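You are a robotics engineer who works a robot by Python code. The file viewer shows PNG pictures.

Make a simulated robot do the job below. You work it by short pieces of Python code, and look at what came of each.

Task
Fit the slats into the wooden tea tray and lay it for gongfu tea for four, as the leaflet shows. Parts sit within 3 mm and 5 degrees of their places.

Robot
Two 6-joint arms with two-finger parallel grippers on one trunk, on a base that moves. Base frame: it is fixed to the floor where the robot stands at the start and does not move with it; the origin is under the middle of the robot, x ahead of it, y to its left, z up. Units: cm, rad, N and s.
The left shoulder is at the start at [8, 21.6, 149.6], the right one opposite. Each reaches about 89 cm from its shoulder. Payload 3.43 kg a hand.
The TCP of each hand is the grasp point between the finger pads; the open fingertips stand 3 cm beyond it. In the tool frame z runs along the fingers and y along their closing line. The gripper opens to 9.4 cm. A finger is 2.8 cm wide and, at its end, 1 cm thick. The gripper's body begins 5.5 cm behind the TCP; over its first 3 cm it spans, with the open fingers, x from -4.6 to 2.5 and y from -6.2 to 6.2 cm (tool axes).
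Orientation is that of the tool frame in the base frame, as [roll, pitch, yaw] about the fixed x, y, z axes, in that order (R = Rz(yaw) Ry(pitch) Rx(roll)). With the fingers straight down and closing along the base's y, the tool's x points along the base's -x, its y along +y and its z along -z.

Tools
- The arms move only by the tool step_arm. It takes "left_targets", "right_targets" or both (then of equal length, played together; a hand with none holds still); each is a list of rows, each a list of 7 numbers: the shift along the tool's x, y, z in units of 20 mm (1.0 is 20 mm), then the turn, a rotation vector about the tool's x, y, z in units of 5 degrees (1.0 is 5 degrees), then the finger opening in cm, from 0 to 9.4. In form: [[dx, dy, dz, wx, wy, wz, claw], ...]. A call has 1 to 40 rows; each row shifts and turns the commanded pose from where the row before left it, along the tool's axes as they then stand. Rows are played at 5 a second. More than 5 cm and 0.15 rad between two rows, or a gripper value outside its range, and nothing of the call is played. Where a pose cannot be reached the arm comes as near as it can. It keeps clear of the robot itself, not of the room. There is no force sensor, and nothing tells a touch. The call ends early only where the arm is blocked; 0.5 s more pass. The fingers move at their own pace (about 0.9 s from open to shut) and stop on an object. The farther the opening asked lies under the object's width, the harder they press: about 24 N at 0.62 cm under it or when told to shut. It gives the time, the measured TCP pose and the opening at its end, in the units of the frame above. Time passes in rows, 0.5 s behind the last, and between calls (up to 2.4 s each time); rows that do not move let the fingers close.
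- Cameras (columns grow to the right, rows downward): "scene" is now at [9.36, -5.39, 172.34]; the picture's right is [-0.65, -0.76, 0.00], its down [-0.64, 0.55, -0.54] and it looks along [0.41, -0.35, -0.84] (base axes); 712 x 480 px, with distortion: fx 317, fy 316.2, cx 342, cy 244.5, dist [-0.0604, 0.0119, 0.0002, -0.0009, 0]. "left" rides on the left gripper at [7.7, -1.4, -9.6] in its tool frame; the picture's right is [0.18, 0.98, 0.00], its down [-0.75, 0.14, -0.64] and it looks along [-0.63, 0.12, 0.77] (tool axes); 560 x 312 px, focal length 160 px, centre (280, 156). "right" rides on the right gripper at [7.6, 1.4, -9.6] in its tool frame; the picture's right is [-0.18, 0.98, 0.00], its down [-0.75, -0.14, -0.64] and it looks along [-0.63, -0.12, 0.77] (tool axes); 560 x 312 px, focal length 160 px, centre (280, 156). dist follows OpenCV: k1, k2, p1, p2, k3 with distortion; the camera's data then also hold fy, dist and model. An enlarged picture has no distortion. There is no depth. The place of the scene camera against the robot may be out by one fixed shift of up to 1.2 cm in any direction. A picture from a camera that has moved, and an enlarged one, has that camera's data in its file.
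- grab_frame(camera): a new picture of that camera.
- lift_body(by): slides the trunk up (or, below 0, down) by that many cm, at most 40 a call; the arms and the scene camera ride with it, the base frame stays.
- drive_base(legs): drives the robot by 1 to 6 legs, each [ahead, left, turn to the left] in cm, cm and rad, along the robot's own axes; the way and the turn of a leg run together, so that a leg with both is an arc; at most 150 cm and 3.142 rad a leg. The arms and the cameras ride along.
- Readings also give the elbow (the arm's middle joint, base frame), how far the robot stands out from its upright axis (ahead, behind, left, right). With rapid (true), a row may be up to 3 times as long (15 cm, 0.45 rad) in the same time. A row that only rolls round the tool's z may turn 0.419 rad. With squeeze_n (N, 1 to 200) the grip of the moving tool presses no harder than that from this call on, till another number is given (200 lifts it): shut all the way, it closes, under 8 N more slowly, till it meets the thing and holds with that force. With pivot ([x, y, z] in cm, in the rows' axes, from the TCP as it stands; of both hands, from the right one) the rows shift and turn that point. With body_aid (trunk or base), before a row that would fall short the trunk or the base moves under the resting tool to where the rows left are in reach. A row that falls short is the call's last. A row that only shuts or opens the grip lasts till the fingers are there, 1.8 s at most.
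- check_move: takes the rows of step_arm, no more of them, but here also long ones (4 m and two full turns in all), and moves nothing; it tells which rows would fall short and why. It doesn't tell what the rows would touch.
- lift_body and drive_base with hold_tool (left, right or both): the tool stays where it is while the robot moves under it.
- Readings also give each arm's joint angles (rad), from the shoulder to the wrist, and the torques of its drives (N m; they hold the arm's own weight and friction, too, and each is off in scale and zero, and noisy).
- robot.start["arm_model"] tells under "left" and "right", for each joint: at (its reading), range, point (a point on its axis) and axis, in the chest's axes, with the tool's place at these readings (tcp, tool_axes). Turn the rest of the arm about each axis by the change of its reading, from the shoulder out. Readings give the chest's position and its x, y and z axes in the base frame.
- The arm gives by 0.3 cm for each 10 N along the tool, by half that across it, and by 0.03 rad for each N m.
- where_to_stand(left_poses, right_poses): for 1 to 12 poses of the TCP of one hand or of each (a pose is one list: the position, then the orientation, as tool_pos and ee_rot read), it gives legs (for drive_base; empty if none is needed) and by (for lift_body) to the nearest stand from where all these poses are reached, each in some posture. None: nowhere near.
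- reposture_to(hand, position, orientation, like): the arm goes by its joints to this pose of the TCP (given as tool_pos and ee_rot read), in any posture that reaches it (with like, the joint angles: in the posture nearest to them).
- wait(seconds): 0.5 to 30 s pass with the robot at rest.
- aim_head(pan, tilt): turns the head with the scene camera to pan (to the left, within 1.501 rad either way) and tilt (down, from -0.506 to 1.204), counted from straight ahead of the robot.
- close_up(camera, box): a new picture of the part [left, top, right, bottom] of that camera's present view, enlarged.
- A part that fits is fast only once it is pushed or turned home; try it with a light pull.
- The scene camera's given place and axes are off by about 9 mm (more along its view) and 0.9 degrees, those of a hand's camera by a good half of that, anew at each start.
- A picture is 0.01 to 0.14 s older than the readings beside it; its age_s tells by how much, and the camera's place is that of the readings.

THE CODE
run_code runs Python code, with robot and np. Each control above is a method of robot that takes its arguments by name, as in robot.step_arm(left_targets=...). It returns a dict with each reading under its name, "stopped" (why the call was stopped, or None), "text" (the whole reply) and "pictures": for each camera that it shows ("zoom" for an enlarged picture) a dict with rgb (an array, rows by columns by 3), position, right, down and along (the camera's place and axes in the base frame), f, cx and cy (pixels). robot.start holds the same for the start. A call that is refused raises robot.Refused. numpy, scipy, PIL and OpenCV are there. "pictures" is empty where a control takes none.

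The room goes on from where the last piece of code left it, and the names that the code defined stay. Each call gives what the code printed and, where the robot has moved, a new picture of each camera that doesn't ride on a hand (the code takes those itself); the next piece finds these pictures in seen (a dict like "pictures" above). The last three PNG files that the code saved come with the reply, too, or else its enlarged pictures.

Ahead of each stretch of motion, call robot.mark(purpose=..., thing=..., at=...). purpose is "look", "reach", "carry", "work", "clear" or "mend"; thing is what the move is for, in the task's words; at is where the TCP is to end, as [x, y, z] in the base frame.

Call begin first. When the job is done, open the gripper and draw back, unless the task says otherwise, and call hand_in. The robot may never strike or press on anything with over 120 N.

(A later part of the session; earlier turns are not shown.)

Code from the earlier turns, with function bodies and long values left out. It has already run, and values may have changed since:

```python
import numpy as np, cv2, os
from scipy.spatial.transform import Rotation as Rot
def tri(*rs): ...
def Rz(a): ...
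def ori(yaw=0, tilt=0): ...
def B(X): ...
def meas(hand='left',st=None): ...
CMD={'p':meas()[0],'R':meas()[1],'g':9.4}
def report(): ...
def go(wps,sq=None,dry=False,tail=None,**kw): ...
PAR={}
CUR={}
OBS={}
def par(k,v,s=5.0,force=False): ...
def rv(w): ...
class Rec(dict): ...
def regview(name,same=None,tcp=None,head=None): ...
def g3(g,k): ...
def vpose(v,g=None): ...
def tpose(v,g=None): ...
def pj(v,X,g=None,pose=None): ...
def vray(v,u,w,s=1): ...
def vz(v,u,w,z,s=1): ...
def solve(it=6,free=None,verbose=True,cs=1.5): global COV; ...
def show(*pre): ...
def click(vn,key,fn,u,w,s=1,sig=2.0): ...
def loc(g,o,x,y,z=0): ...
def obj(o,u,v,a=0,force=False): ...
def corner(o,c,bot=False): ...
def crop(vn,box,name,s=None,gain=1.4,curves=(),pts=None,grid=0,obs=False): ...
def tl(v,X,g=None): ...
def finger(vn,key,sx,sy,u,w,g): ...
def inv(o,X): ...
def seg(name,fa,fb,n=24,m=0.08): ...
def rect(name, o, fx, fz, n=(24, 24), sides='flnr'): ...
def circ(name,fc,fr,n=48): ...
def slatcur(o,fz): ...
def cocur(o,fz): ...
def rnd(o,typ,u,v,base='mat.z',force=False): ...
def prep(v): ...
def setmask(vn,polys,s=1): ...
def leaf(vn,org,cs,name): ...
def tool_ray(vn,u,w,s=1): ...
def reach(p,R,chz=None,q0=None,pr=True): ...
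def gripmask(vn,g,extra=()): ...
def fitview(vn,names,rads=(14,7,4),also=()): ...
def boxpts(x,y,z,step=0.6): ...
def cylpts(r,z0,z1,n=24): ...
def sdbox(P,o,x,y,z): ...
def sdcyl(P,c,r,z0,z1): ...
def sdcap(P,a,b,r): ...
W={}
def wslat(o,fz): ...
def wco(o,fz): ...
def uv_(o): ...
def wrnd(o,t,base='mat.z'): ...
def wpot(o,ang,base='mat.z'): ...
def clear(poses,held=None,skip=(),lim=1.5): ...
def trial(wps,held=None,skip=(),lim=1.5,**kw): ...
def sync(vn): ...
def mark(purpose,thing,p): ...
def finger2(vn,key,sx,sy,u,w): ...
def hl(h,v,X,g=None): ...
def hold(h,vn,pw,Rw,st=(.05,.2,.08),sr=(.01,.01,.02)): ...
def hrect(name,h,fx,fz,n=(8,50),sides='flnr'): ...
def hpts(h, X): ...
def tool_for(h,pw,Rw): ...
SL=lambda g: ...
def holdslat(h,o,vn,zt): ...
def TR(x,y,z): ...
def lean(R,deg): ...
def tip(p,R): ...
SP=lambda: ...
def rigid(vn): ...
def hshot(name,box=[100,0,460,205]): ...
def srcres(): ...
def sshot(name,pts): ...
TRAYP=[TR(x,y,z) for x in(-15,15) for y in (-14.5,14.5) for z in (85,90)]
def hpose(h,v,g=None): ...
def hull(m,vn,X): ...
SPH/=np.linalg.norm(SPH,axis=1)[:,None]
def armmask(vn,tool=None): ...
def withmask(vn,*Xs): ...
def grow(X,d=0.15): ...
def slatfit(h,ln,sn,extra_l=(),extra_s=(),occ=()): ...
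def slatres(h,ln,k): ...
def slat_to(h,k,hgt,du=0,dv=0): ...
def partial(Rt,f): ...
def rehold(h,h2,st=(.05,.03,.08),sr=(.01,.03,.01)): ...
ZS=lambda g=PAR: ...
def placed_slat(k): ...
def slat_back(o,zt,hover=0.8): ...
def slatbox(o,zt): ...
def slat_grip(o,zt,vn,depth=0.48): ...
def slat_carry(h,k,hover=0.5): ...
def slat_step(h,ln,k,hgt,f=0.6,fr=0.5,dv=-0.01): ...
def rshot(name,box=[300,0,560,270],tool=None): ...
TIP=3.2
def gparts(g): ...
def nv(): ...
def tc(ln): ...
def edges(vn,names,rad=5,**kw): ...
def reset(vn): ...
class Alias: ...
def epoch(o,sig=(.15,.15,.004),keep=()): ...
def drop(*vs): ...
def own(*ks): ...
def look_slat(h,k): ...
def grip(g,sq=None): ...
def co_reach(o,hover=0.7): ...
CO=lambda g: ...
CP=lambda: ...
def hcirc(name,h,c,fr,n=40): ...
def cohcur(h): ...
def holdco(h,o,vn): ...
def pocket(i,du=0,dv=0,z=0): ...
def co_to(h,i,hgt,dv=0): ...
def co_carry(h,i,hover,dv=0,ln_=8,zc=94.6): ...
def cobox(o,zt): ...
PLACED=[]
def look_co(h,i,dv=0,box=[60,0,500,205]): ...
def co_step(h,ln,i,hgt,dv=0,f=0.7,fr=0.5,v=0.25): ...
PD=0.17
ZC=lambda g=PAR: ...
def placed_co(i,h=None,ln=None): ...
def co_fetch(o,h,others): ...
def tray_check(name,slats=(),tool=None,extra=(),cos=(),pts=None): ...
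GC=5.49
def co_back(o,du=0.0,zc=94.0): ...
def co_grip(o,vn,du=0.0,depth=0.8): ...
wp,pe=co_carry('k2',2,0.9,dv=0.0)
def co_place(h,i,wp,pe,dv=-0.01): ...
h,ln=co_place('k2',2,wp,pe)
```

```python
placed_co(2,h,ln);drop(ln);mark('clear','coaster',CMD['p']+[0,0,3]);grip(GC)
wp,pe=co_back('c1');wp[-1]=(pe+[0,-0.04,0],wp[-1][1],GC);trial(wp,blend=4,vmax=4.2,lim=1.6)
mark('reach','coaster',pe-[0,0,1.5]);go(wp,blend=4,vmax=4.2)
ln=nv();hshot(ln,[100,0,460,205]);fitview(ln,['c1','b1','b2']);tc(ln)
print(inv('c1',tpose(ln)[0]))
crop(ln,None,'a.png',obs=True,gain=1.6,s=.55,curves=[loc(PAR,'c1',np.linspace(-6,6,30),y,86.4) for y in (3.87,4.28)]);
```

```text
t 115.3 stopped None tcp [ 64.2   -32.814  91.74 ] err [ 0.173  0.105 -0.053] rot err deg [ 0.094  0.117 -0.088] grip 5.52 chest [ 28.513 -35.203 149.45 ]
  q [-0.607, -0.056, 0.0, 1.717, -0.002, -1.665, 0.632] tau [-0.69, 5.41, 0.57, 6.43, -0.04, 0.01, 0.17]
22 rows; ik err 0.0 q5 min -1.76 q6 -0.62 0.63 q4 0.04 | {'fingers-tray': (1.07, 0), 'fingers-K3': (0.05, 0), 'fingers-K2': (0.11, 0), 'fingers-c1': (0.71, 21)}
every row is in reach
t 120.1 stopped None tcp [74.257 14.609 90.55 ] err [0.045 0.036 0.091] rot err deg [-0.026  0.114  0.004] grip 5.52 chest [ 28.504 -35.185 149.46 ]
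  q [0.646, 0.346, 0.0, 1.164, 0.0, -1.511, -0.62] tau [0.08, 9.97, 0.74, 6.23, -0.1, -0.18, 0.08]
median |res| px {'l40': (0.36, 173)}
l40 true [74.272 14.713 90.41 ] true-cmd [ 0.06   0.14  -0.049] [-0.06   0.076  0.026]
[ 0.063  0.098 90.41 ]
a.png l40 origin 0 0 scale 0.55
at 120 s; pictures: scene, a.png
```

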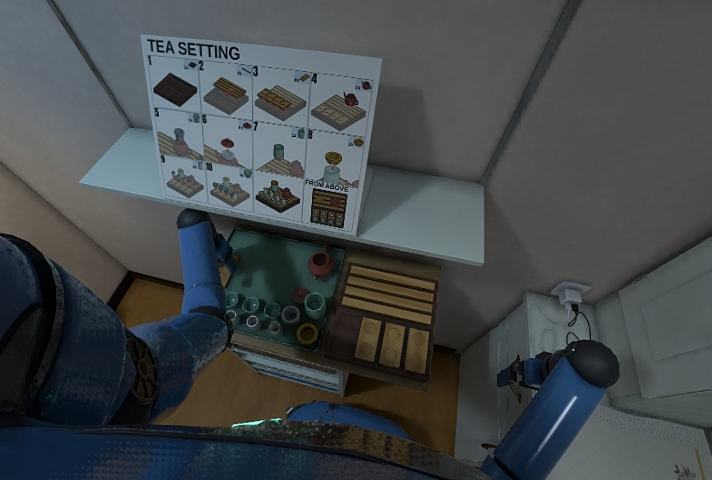

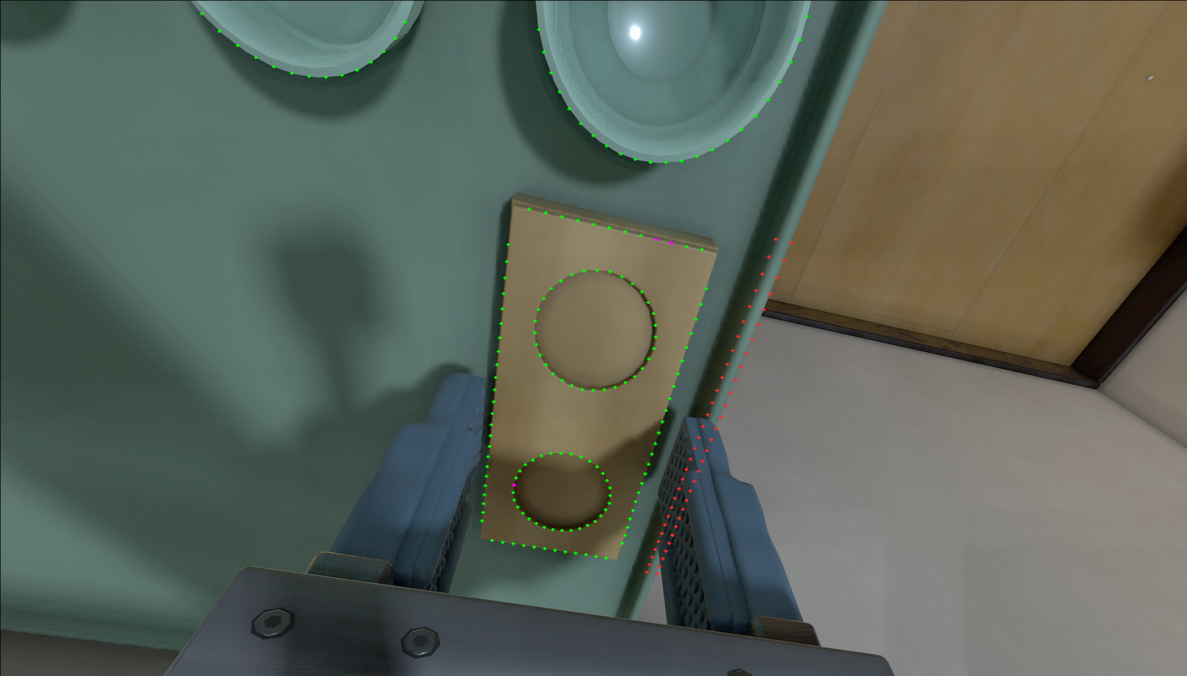

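```python
par('rim.y',3.97,.3);par('rim.z',86.2,.5);par('rim.r',0.22,0.05)
def rimfn(g,v,t):
    X=loc(g,'c1',-7+12*np.asarray(t),g['rim.y'],g['rim.z']);c=vpose(v)[0];ax=Rz(g['c1.a'])[:,0];d=X-c;n=np.cross(ax,d);n/=np.linalg.norm(n,axis=1)[:,None];n*=np.sign(n[:,1])[:,None]
    return X+g['rim.r']*n
CUR['rim']=dict(fn=rimfn,n=30)
for rad in (8,4):
    for vn in ('l36',ln,'s0','sm1','l37'): edges(vn,'rim',rad if vn[0]=='l' else rad/2+1)
    solve(4,free=own('rim'))
show('rim.')
c=pj(ln,loc(PAR,'c1',-4,3.5,86.3))[0];crop(ln,[c[0]-130,c[1]-130,c[0]+130,c[1]+130],'a.png',s=3,gain=2,obs=True,pts=[loc(PAR,'c1',-4,y,PAR['rim.z']) for y in (3.6,3.7,3.8,3.9,4.0)]);
```

```text
median |res| px {'l36': (0.28, 30), 'l40': (2.85, 11), 's0': (0.22, 30), 'sm1': (5.29, 30), 'l37': (0.29, 30)}
median |res| px {'l36': (0.29, 30), 'l40': (0.64, 15), 's0': (0.64, 30), 'sm1': (0.33, 30), 'l37': (0.39, 30)}
rim.y=4.113(0.046)  rim.z=86.162(0.031)  rim.r=0.210(0.049)
a.png l40 origin 1199 442 scale 3
at 120 s; pictures: a.png
```

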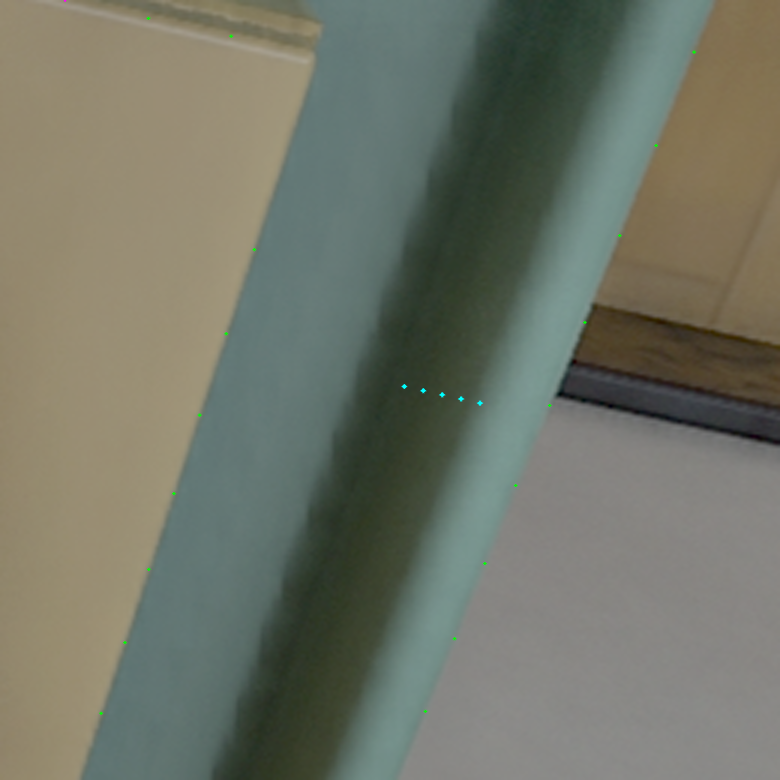

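```python
for k in [k for k in OBS if k[1]=='rim']: OBS.pop(k)
sync(ln);pg=loc(PAR,'c1',0,-0.03,PAR['mat.z']+PAR['co.H']+TIP-0.8);pg[:2]=CMD['p'][:2]+0.75*(pg[:2]-CMD['p'][:2])
go([(pg+[0,0,1.05],CMD['R']),(pg,CMD['R'])],vmax=0.45,blend=0.2)
if abs(meas()[0][2]-CMD['p'][2])<0.25:
    grip(4.75)
    ln=nv();hshot(ln,[100,0,460,205]);fitview(ln,['b1','b2']);tc(ln);holdco('k1','c1',ln)
    tray_check('st2',[],ln,extra=['str','jug','pot'],cos=[4,3,2]);drop('st2')
    sync(ln);wp,pe=co_carry('k1',1,0.9,dv=0.0);wp[-2]=(pe+[0,0,0.6],wp[-2][1]);trial(wp,hpts('k1',CP()),blend=3.5,vmax=3.8,lim=1.8)
crop(ln,None,'a.png',obs=True,gain=1.6,s=.35);
```

```text
t 121.2 stopped None tcp [74.253 14.618 88.98 ] err [0.025 0.002 0.021] rot err deg [ 0.034  0.038 -0.023] grip 5.52 chest [ 28.495 -35.189 149.46 ]
  q [0.644, 0.351, 0.0, 1.107, 0.0, -1.461, -0.618] tau [-0.13, 10.45, 0.97, 6.37, -0.19, -0.16, 0.06]
t 122.3 stopped None tcp [74.289 14.634 89.   ] err [0.062 0.019 0.041] rot err deg [ 0.034  0.038 -0.023] grip 5.12 chest [ 28.504 -35.185 149.46 ]
  q [0.644, 0.353, 0.0, 1.107, 0.0, -1.461, -0.618] tau [-0.21, 11.03, 0.61, 6.31, -0.11, -0.22, 0.05]
median |res| px {'l41': (0.28, 37)}
l41 true [74.241 14.602 88.953] true-cmd [ 0.013 -0.014 -0.006] [ 0.029 -0.04   0.025]
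median |res| px {'l41': (0.47, 124)}
k1.tx=0.014(0.010)  k1.rx=0.000(0.004)  k1.ty=-0.005(0.006)  k1.ry=-0.000(0.003)  k1.tz=2.351(0.019)  k1.rz=0.001(0.002)
tray.u=71.852(0.025)
tray.v=-35.924(0.014)
tray.a=0.023(0.001)
coaster 4 [-0.02  -0.057] 0.15
coaster 3 [-0.057 -0.004] -0.07
coaster 2 [-0.036  0.024] -0.21
22 rows; ik err 0.0 q5 min -1.79 q6 -0.62 0.46 q4 0.04 | {'fingers-mat': (1.33, 0), 'held-mat': (0.87, 0), 'held-b1': (1.45, 1), 'wrist-shelf': (1.32, 6), 'forearm-shelf': (1.12, 6), 'fingers-K2': (0.48, 21), 'held-K2': (1.19, 21), 'held-tray': (0.9, 21), 'fingers-tray': (1.36, 21)}
every row is in reach
a.png l41 origin 0 0 scale 0.35
at 122 s; pictures: scene, a.png
```

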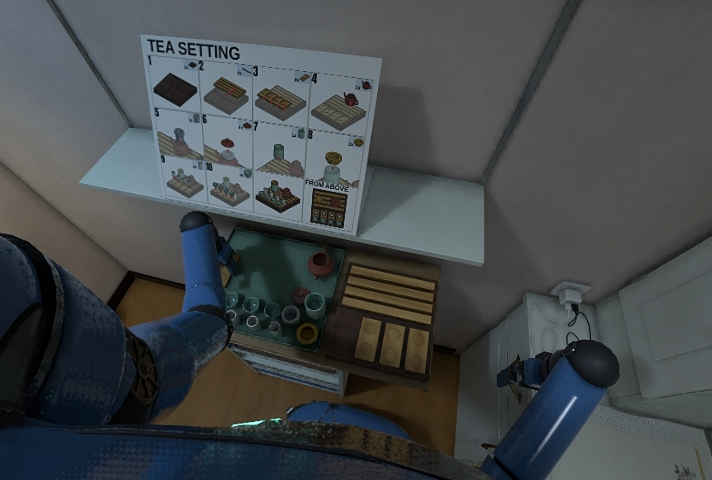

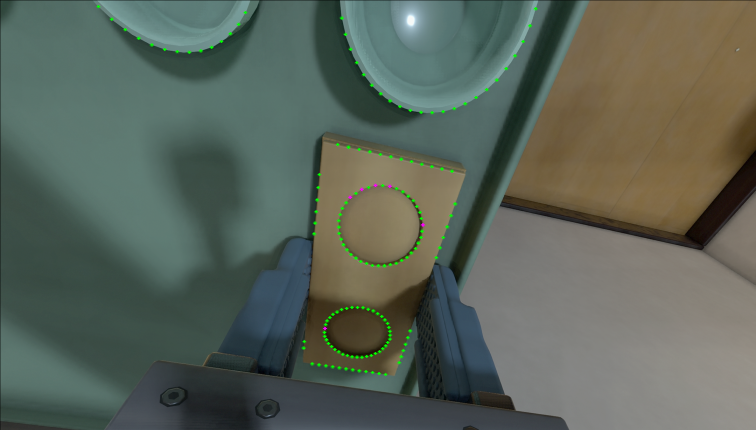

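```python
h,ln=co_place('k1',1,wp,pe,dv=0.01)
crop(ln,None,'a.png',obs=True,gain=1.8,s=.35);
```

```text
t 127.0 stopped None tcp [ 63.84  -26.612  92.85 ] err [-0.076 -0.12  -0.082] rot err deg [ 0.144 -0.037 -0.045] grip 5.12 chest [ 28.49  -35.202 149.46 ]
  q [-0.44, -0.15, 0.0, 1.847, -0.002, -1.698, 0.464] tau [-0.64, 4.61, 1.14, 6.83, -0.03, -0.06, 0.03]
median |res| px {'l42': (0.56, 339)}
end 1 du,dv,height over tray top [-0.147 -0.086  0.892]
end -1 du,dv,height over tray top [-0.147 -0.085  0.898]
rot [ 0.19  0.03 -0.01]
l42 true [ 63.776 -26.591  92.906] true-cmd [-0.14  -0.099 -0.026] [ 0.148 -0.045 -0.038]
move [ 0.086  0.064 -1.165]
t 128.3 stopped None tcp [ 63.789 -26.547  91.89 ] err [-0.074 -0.02   0.149] rot err deg [-0.013  0.016 -0.009] grip 5.12 chest [ 28.473 -35.188 149.46 ]
  q [-0.438, -0.148, 0.0, 1.812, 0.0, -1.665, 0.463] tau [0.24, 4.99, 1.06, 5.87, -0.12, 0.02, 0.04]
median |res| px {'l43': (0.55, 289)}
end 1 du,dv,height over tray top [-0.084 -0.082 -0.165]
end -1 du,dv,height over tray top [-0.084 -0.078 -0.146]
rot [ 0.11  0.1  -0.02]
l43 true [ 63.845 -26.581  91.85 ] true-cmd [-0.018 -0.054  0.109] [ 0.008  0.043 -0.013]
a.png l43 origin 0 0 scale 0.35
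at 128 s; pictures: scene, a.png
```

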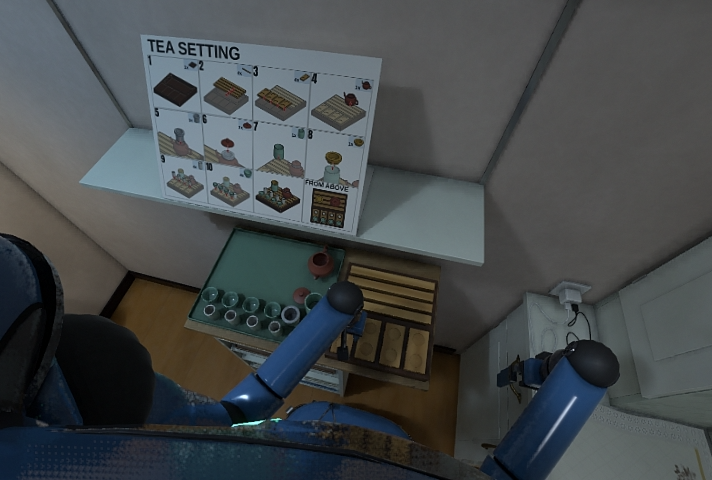

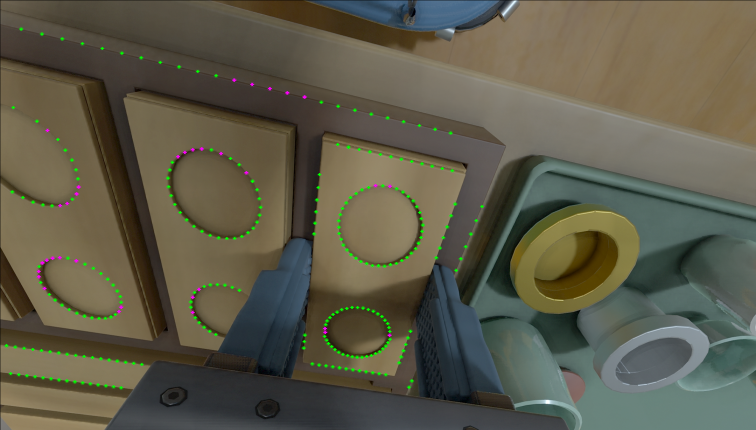

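```python
placed_co(1,h,ln);drop(ln);mark('clear','coaster',CMD['p']+[0,0,3])
go([(CMD['p']+[0.06,0.10,0.07],CMD['R'])],vmax=0.2,tail=[GC])
show('pot.','P.','mat.z','jug.','J.','inf.','I.','str.','S.','lid.','Ld.')
def ring(o,r,z,n=60):
    a=np.linspace(0,2*np.pi,n);return np.stack([PAR[o+'.u']+r*np.cos(a),PAR[o+'.v']+r*np.sin(a),0*a+PAR['mat.z']+z],1)
def around(vn,X,pad):
    uv=pj(vn,X);return [np.nanmin(uv[:,0])-pad,np.nanmin(uv[:,1])-pad,np.nanmax(uv[:,0])+pad,np.nanmax(uv[:,1])+pad]
X=np.vstack([ring('pot',6.8,4),ring('pot',4,0)])
crop('l0',[50,400,560,800],'a.png',s=2.4,gain=1.6,curves=[ring('pot',4,2.8)],grid=50)
crop('sm1',around('sm1',X,5),'b.png',s=3,gain=1.8,curves=[ring('pot',4,2.8)],grid=50)
crop('s0',around('s0',X,5),'c.png',s=4,gain=1.8,curves=[ring('pot',4,2.8)],grid=50);
```

```text
t 129.1 stopped None tcp [ 63.903 -26.386  91.86 ] err [-0.019  0.041  0.049] rot err deg [-0.016  0.131 -0.009] grip 5.53 chest [ 28.441 -35.191 149.39 ]
  q [-0.433, -0.148, 0.0, 1.812, 0.0, -1.665, 0.457] tau [-0.35, 4.98, 0.75, 5.81, -0.09, -0.09, 0.13]
pot.u=82.883  pot.v=-13.920
P.ro=2.590  P.ri=2.296  P.h=5.742
mat.z=85.248
jug.u=69.355  jug.v=-16.541
J.ro=2.694  J.ri=2.397  J.h=6.528
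inf.u=64.995  inf.v=-10.831
I.ro=2.539  I.ri=1.790  I.h=4.231
str.u=61.738  str.v=-16.516
S.ro=2.889  S.ri=1.939  S.h=2.020
lid.u=72.424  lid.v=-11.062
Ld.ro=2.579  Ld.ri=0.000  Ld.h=0.655
a.png l0 origin 50 400 scale 2.4
b.png sm1 origin 839 161 scale 3
c.png s0 origin 498 112 scale 4
at 129 s; pictures: scene, a.png, b.png, c.png
```

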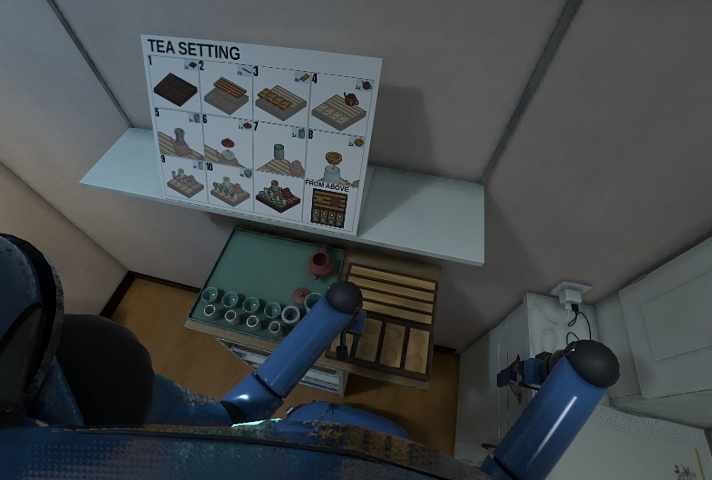

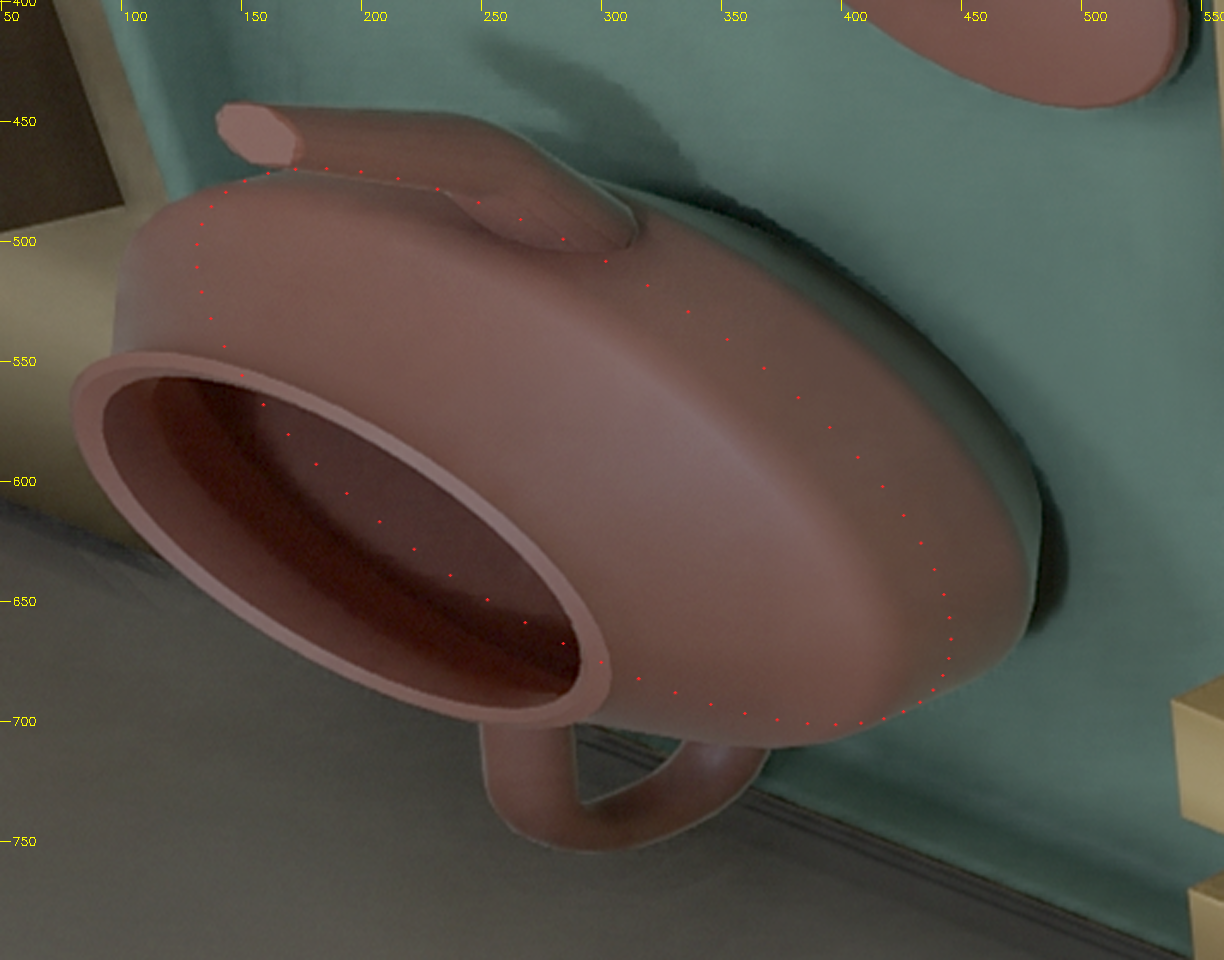

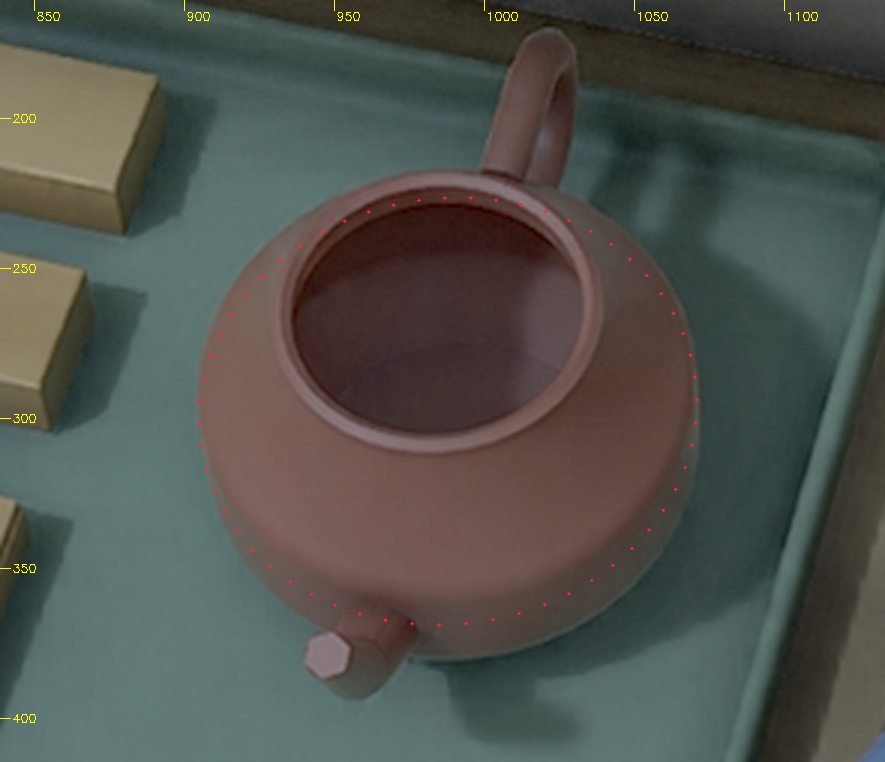

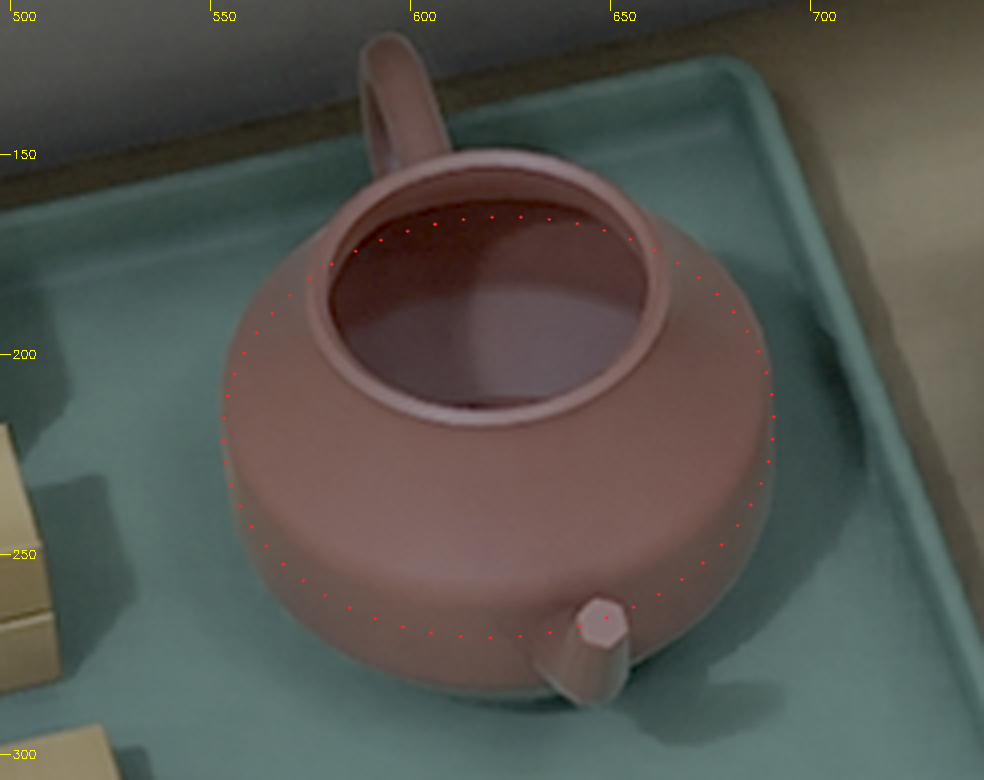

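```python
def cr(o,s,u,w): return (o[0]+(u+.5)/s-.5,o[1]+(w+.5)/s-.5)
X,e=tri(vray('l0',*cr((50,400),2.4,260,133)),vray('sm1',*cr((839,161),3,327,656)),vray('s0',*cr((498,112),4,602,622)));d=X-np.r_[uv_('pot'),PAR['mat.z']]
print(X,e,d,np.degrees(np.arctan2(d[1],d[0])));SPR,SPZ=np.hypot(*d[:2]),d[2];POTA=np.arctan2(d[1],d[0])
print('rim',vz('sm1',*cr((839,161),3,812,450),86.3),vz('s0',*cr((498,112),4,862,420),86.3))
W['rimR']=lambda P:sdbox(P,'c1',(-20,17),(-34.55,-35.1),(84,86.4));print(loc(PAR,'c1',8,-34.55,0))
def potpts():
    # pot frame: origin at the middle of its foot, x toward the spout
    a=[cylpts(r,z,z+.01) for r,z in [(2.6,0),(3.3,.9),(4,1.8),(4,2.6),(4,3.5),(3.3,4.5),(2.6,5.4),(2.6,PAR['P.h'])]]
    for c in [(4.5,0,2.6),(5.3,0,3.4),(5.7,0,4.3),(SPR,0,SPZ),(-4.5,0,4.5),(-5.7,0,4.4),(-6.4,0,3.5),(-6,0,2.4),(-4.6,0,1.7)]: a.append(np.array(c)+SPH[:30]*.45)
    return np.vstack(a)
ya=np.degrees(POTA)-180;ya=(ya+180)%360-180;RP_=ori(ya,25)
cen=np.r_[uv_('pot'),PAR['mat.z']+2.75];pg=cen-RP_@np.array([0,0,1.55]);GP=9.0
pre=pg-RP_[:,2]*1.0+[0,0,2.6]
print(ya,pg,pre)
RM=ori(0,20)
wp=[(CMD['p']+[0,0,3.4],CMD['R'],GC),(tip((70,-21,94.6),RM),RM,7),(tip((78,-14.5,93.8),RP_),RP_,GP),(pre,RP_,GP)]
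trial(wp,blend=4,vmax=3.8,lim=2);clear([(pg,RP_,GP),(pg,RP_,8)],lim=2)
```

```text
[ 76.811 -14.07   90.562] [0.02, 0.01, 0.03] [-6.072 -0.151  5.314] -178.57883966516022
rim [ 84.588 -19.512  86.3  ] [ 82.986 -19.408  86.3  ]
[ 83.016 -19.741   0.   ]
1.421160334839783 [ 82.228 -13.936  89.403] [ 81.805 -13.946  92.909]
16 rows; ik err 0.0 q5 min -1.76 q6 0.04 0.46 q4 0.09 | {'fingers-tray': (1.04, 0), 'fingers-K2': (0.12, 0), 'fingers-K1': (0.0, 0), 'fingers-jug': (1.59, 5), 'fingers-pot': (0.63, 15)}
every row is in reach
2 rows; ik err 0.0 q5 min -1.08 q6 0.04 0.04 q4 0.02 | {'fingers-mat': (0.66, 0), 'camera-jug': (0.98, 0), 'fingers-pot': (0.0, 1), 'fingers-rimR': (0.32, 0)}
at 129 s; pictures: scene
```

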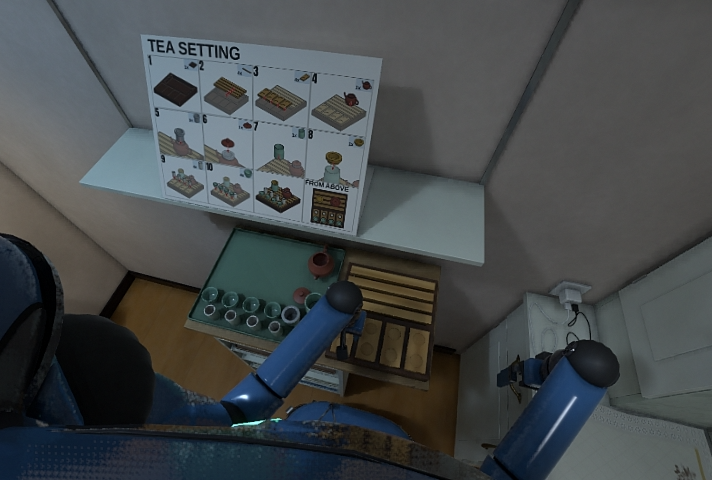

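```python
W['rimR']=lambda P:sdbox(P,'c1',(-20,17),(-34.25,-34.8),(84,86.4))
RP_=ori(ya,20);pg=cen-RP_@np.array([0,0,2.35]);pre=pg+[-0.2,0,2.6]
RM=ori(0,16)
wp=[(CMD['p']+[0,0,3.6],CMD['R'],GC),(tip((69,-22,94.6),RM),RM,6.5),(tip((77.5,-14.5,93.6),RP_),RP_,GP),(pre+[-0.3,0,1],RP_,GP),(pre,RP_,GP)]
trial(wp,blend=4,vmax=3.6,lim=2);clear([(pg,RP_,GP),(pg,RP_,8)],lim=2)
mark('reach','teapot',pg);go(wp,blend=4,vmax=3.6)
ln=nv();hshot(ln,[60,0,500,205]);fitview(ln,['pot','lid','jug','inf','b4','S0.t','S1.t']);tc(ln)
crop(ln,None,'a.png',obs=True,gain=1.7);
```

```text
16 rows; ik err 0.0 q5 min -1.76 q6 0.04 0.46 q4 0.08 | {'fingers-tray': (1.07, 0), 'fingers-K2': (0.12, 0), 'fingers-K1': (0.0, 0), 'fingers-jug': (1.81, 7), 'forearm-shelf': (1.87, 10), 'fingers-pot': (0.61, 15)}
every row is in reach
2 rows; ik err 0.0 q5 min -1.2 q6 0.04 0.04 q4 0.01 | {'fingers-mat': (1.47, 0), 'fingers-pot': (0.0, 1), 'fingers-rimR': (0.32, 0)}
t 132.7 stopped None tcp [ 81.894 -13.971  92.79 ] err [ 0.015 -0.031 -0.016] rot err deg [ 0.135  0.179 -0.029] grip 9.02 chest [ 28.449 -35.232 149.39 ]
  q [-0.01, 0.077, 0.0, 1.562, -0.014, -1.293, 0.038] tau [0.34, 8.17, 0.8, 6.37, -0.08, 0.44, -0.01]
median |res| px {'l44': (0.45, 128)}
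l44 true [ 81.828 -13.949  92.717] true-cmd [-0.051 -0.009 -0.089] [ 0.009  0.241 -0.007]
a.png l44 origin 0 0 scale 0.5305
at 133 s; pictures: scene, a.png
```

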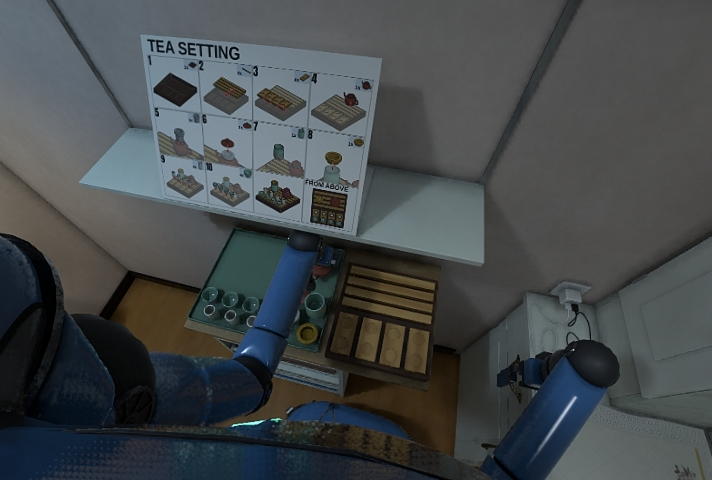

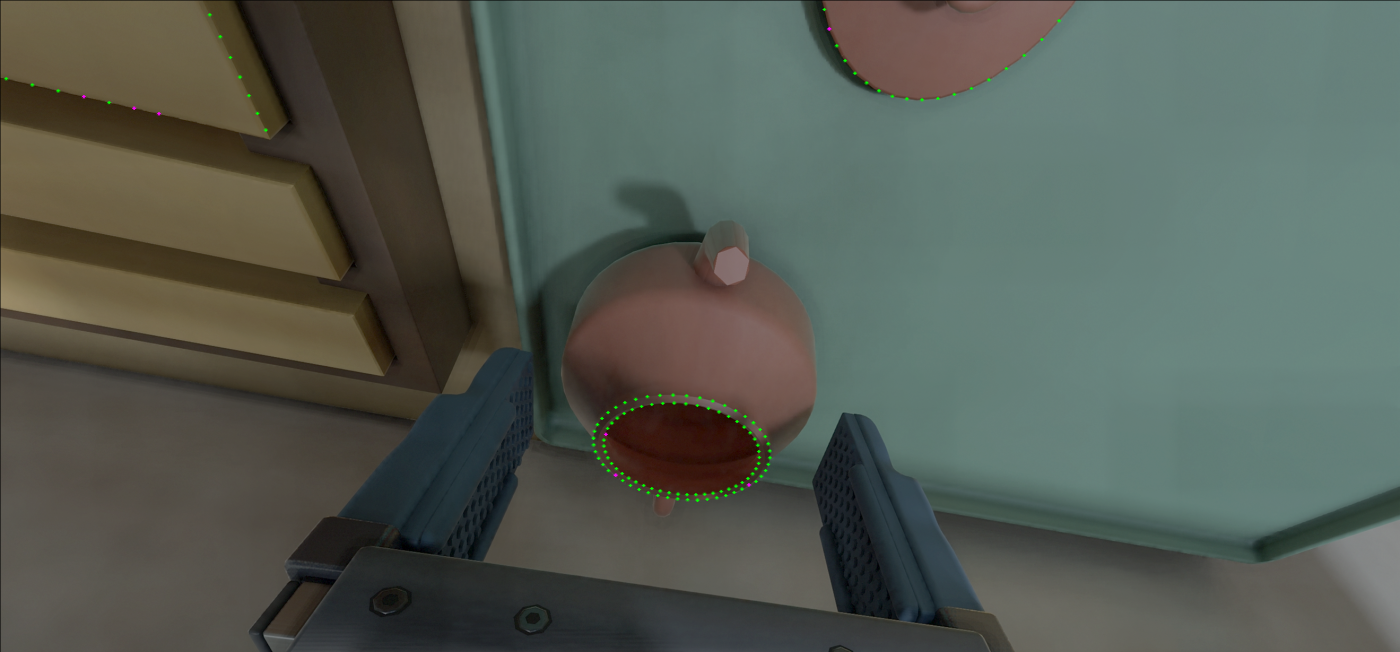

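```python
def approach(vn,pg,R,f=0.6,vmax=0.9,via=None):
    """finish a reach from the measured pose; the miss across is corrected in part, since it relaxes on slow moves"""
    e=tpose(vn)[0]-CMD['p'];CMD['p']=CMD['p']+e*[f,f,0.7]
    eR=Rot.from_matrix(tpose(vn)[1]@CMD['R'].T).as_rotvec();CMD['R']=rv(0.3*eR)@CMD['R']
    go(([(via,R)] if via is not None else [])+[(pg,R)],vmax=vmax,blend=0.5)
approach(ln,pg,RP_)
grip(7.4,sq=14)
def pothcur(h):
    hcirc(h+'.o',h,lambda g:[0,0,g['P.h']],lambda g:g['P.ro'],48);hcirc(h+'.i',h,lambda g:[0,0,g['P.h']],lambda g:g['P.ri'],48)
    def fn(g,v,t):
        t=np.asarray(t)*2*np.pi*23/24;a=g['P.sa'];return hl(h,v,np.array([SPR,0,SPZ])+g['P.sr']*np.stack([np.cos(t)*np.cos(a),np.sin(t),-np.cos(t)*np.sin(a)],1),g)
    CUR[h+'.s']=dict(fn=fn,n=24)
par('P.sr',0.29,.05);par('P.sa',0.35,.3)
ln=nv();hshot(ln,[60,0,500,205]);fitview(ln,['lid','S1.t','S2.t','S3.t']);tc(ln)
hold('P0',ln,np.r_[uv_('pot'),PAR['mat.z']],Rz(POTA),st=(.1,.15,.1),sr=(.015,.015,.02));pothcur('P0')
for rad in (12,6,3): edges(ln,'P0.',rad);solve(3,free=own('P0','P.sr','P.sa'),verbose=rad==3,cs=max(1.5,rad/3))
show('P0.','P.s');print(hpose('P0',ln)[0]-np.r_[uv_('pot'),PAR['mat.z']])
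crop(ln,None,'a.png',obs=True,gain=1.7);
```

```text
t 133.8 stopped None tcp [ 82.233 -13.995  90.23 ] err [ 0.154 -0.055  0.024] rot err deg [ 0.137  0.122 -0.029] grip 9.02 chest [ 28.462 -35.237 149.39 ]
  q [-0.009, 0.091, 0.0, 1.464, -0.014, -1.21, 0.038] tau [0.54, 8.23, 0.32, 6.76, -0.11, 0.4, 0.04]
t 134.8 stopped None tcp [ 82.161 -13.907  90.15 ] err [ 0.082  0.033 -0.056] rot err deg [ 0.137  0.122 -0.029] grip 7.96 chest [ 28.44  -35.236 149.39 ]
  q [-0.01, 0.089, 0.0, 1.466, -0.014, -1.21, 0.04] tau [-0.43, 7.57, 0.1, 6.2, -0.13, 0.24, 0.11]
median |res| px {'l45': (0.57, 87)}
l45 true [ 82.039 -13.931  90.212] true-cmd [-0.04   0.009  0.006] [ 0.01   0.116 -0.015]
median |res| px {'l45': (0.49, 116)}
P0.tx=0.877(0.035)  P0.rx=0.001(0.003)  P0.ty=-0.005(0.019)  P0.ry=0.000(0.003)  P0.tz=4.934(0.028)  P0.rz=-0.002(0.002)
P.sr=0.325(0.008)  P.sa=0.400(0.106)
[0.009 0.006 0.026]
a.png l45 origin 0 0 scale 0.5305
at 135 s; pictures: scene, a.png
```

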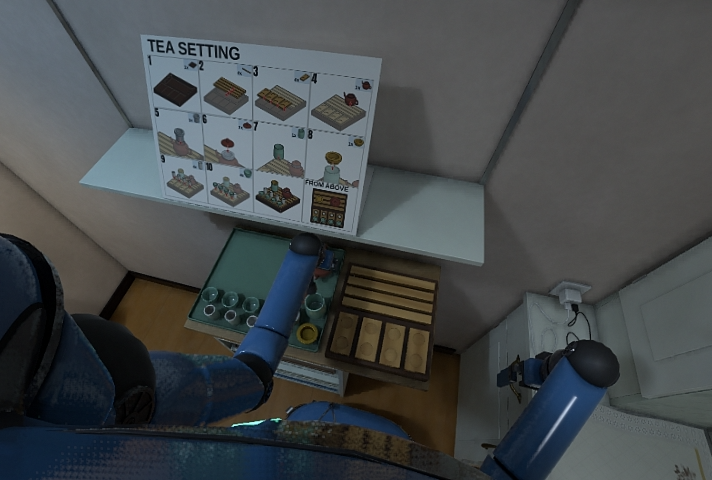

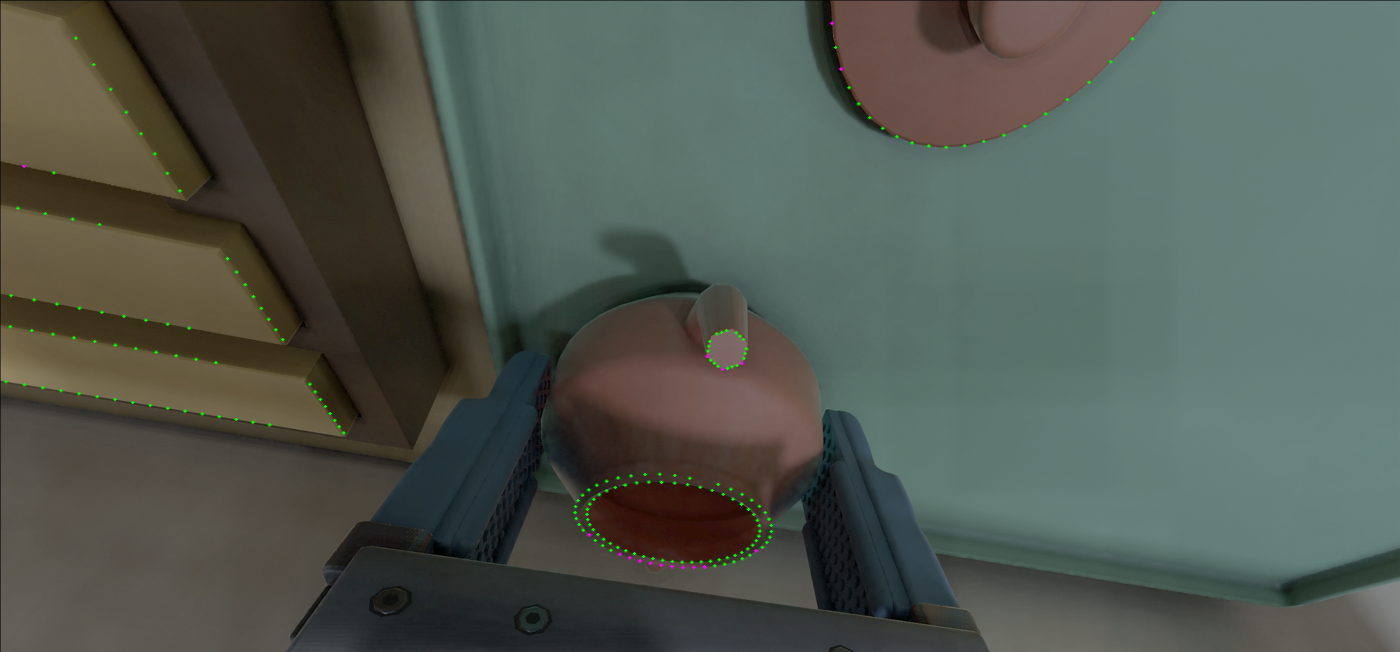

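```python
W.pop('pot',None)
POT_T=lambda z=0:TR(6.425,-4.835,ZS()+z)
sync(ln);p0,R0=hpose('P0',ln);aT=PAR['tray.a']+np.pi/2;a0=POTA%(2*np.pi)
def pw(pos,f): return tool_for('P0',np.array(pos,float),Rz(a0+(aT-a0)*f))
wp=[pw(p0+[-0.3,0,5.3],0.05),pw((81,-24,90.5),0.5),pw(POT_T(1.25)+[0.1,1.5,0],1),pw(POT_T(0.45),1)]
trial(wp,hpts('P0',potpts()),blend=2.5,vmax=3.0,wmax=0.12,lim=2.2)
```

```text
22 rows; ik err 0.0 q5 min -1.51 q6 -1.14 0.02 q4 0.32 | {'held-mat': (0.88, 0), 'fingers-rimR': (1.45, 0), 'held-rimR': (2.17, 0), 'wrist-shelf': (1.94, 6), 'forearm-shelf': (1.74, 6), 'held-tray': (1.28, 21), 'held-S3': (1.27, 14), 'held-S2': (0.45, 21), 'held-S1': (0.45, 21), 'held-S0': (1.47, 21), 'fingers-S3': (1.91, 21), 'fingers-S0': (1.9, 21), 'fingers-S2': (2.12, 21), 'fingers-S1': (2.03, 21)}
every row is in reach
at 135 s; pictures: scene
```

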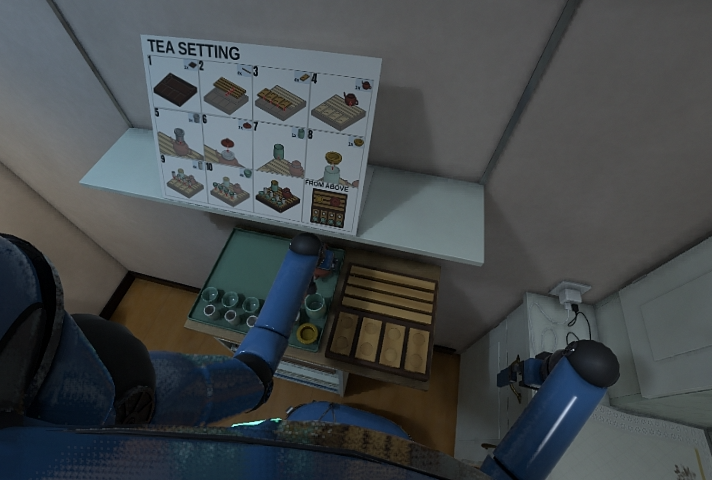

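```python
mark('carry','teapot',wp[-1][0]-[0,0,0.45]);go(wp,blend=2.5,vmax=3.0,wmax=0.12)
def trayocc(): return [cobox(o,ZC()) for o in PLACED]+[slatbox(f'S{j}',ZS()) for j in range(4)]
OCC={}
def fit_on_tray(vn,held=None,rads=(12,6,3),use=None):
    occ=[f() for f in OCC.values()]
    for rad in rads:
        X=occ+([held()] if held else []);r=rad if vn[0]=='l' else rad*.5+1
        edges(vn,['tray.o'],r,mask=withmask(vn,*X,*trayocc()),thr=0.008);edges(vn,[f'S{j}.t' for j in range(4)]+[o+'.r' for o in PLACED]+list(use or []),r,mask=withmask(vn,*X))
        solve(3,free=own(vn),verbose=False,cs=max(1.5,r/3))
def look_pot(h):
    ln=nv();hshot(ln,[60,0,500,205]);sn='s'+ln;sshot(sn,TRAYP);armmask(sn,ln)
    h2='P'+ln;rehold(h,h2,st=(.1,.05,.1),sr=(.02,.05,.02));pothcur(h2)
    X=lambda:hl(h2,ln,grow(potpts(),.2));fit_on_tray(ln,X);fit_on_tray(sn,X)
    for rad in (12,6,3): edges(ln,h2+'.',rad);solve(3,free=own(h2),verbose=False,cs=max(1.5,rad/3))
    for rad in (3,2): edges(sn,h2+'.',rad);solve(3,free=own(h2,ln,sn),verbose=rad==2)
    p,R=hpose(h2,ln);print('pot foot off',inv('tray',p)-[6.425,-4.835,ZS()],'rot',np.degrees(Rot.from_matrix(R@Rz(-PAR['tray.a']-np.pi/2)).as_rotvec()));show(h2+'.');tc(ln)
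    return h2,ln,sn
h,ln,sn=look_pot('P0')
crop(ln,None,'a.png',obs=True,gain=1.7);crop(sn,None,'b.png',obs=True,gain=1.7);
```

```text
t 139.5 stopped None tcp [ 78.433 -39.72   94.56 ] err [ 0.067  0.039 -0.027] rot err deg [-0.289 -0.05   0.032] grip 7.96 chest [ 28.445 -35.223 149.45 ]
  q [-0.426, 0.291, 0.0, 1.335, 0.314, -1.47, -1.124] tau [-0.12, 10.46, 0.71, 7.04, 0.4, 0.17, 0.04]
median |res| px {'l46': (0.48, 392), 'sl46': (0.25, 464)}
pot foot off [0.082 0.07  0.44 ] rot [-0.223 -0.061 -0.06 ]
Pl46.tx=0.885(0.024)  Pl46.rx=0.000(0.003)  Pl46.ty=-0.005(0.018)  Pl46.ry=-0.001(0.002)  Pl46.tz=4.936(0.018)  Pl46.rz=-0.002(0.002)
l46 true [ 78.443 -39.671  94.577] true-cmd [ 0.077  0.088 -0.01 ] [-0.261 -0.051 -0.039]
a.png l46 origin 0 0 scale 0.5305
b.png sl46 origin 0 0 scale 1.2626
at 140 s; pictures: scene, a.png, b.png
```

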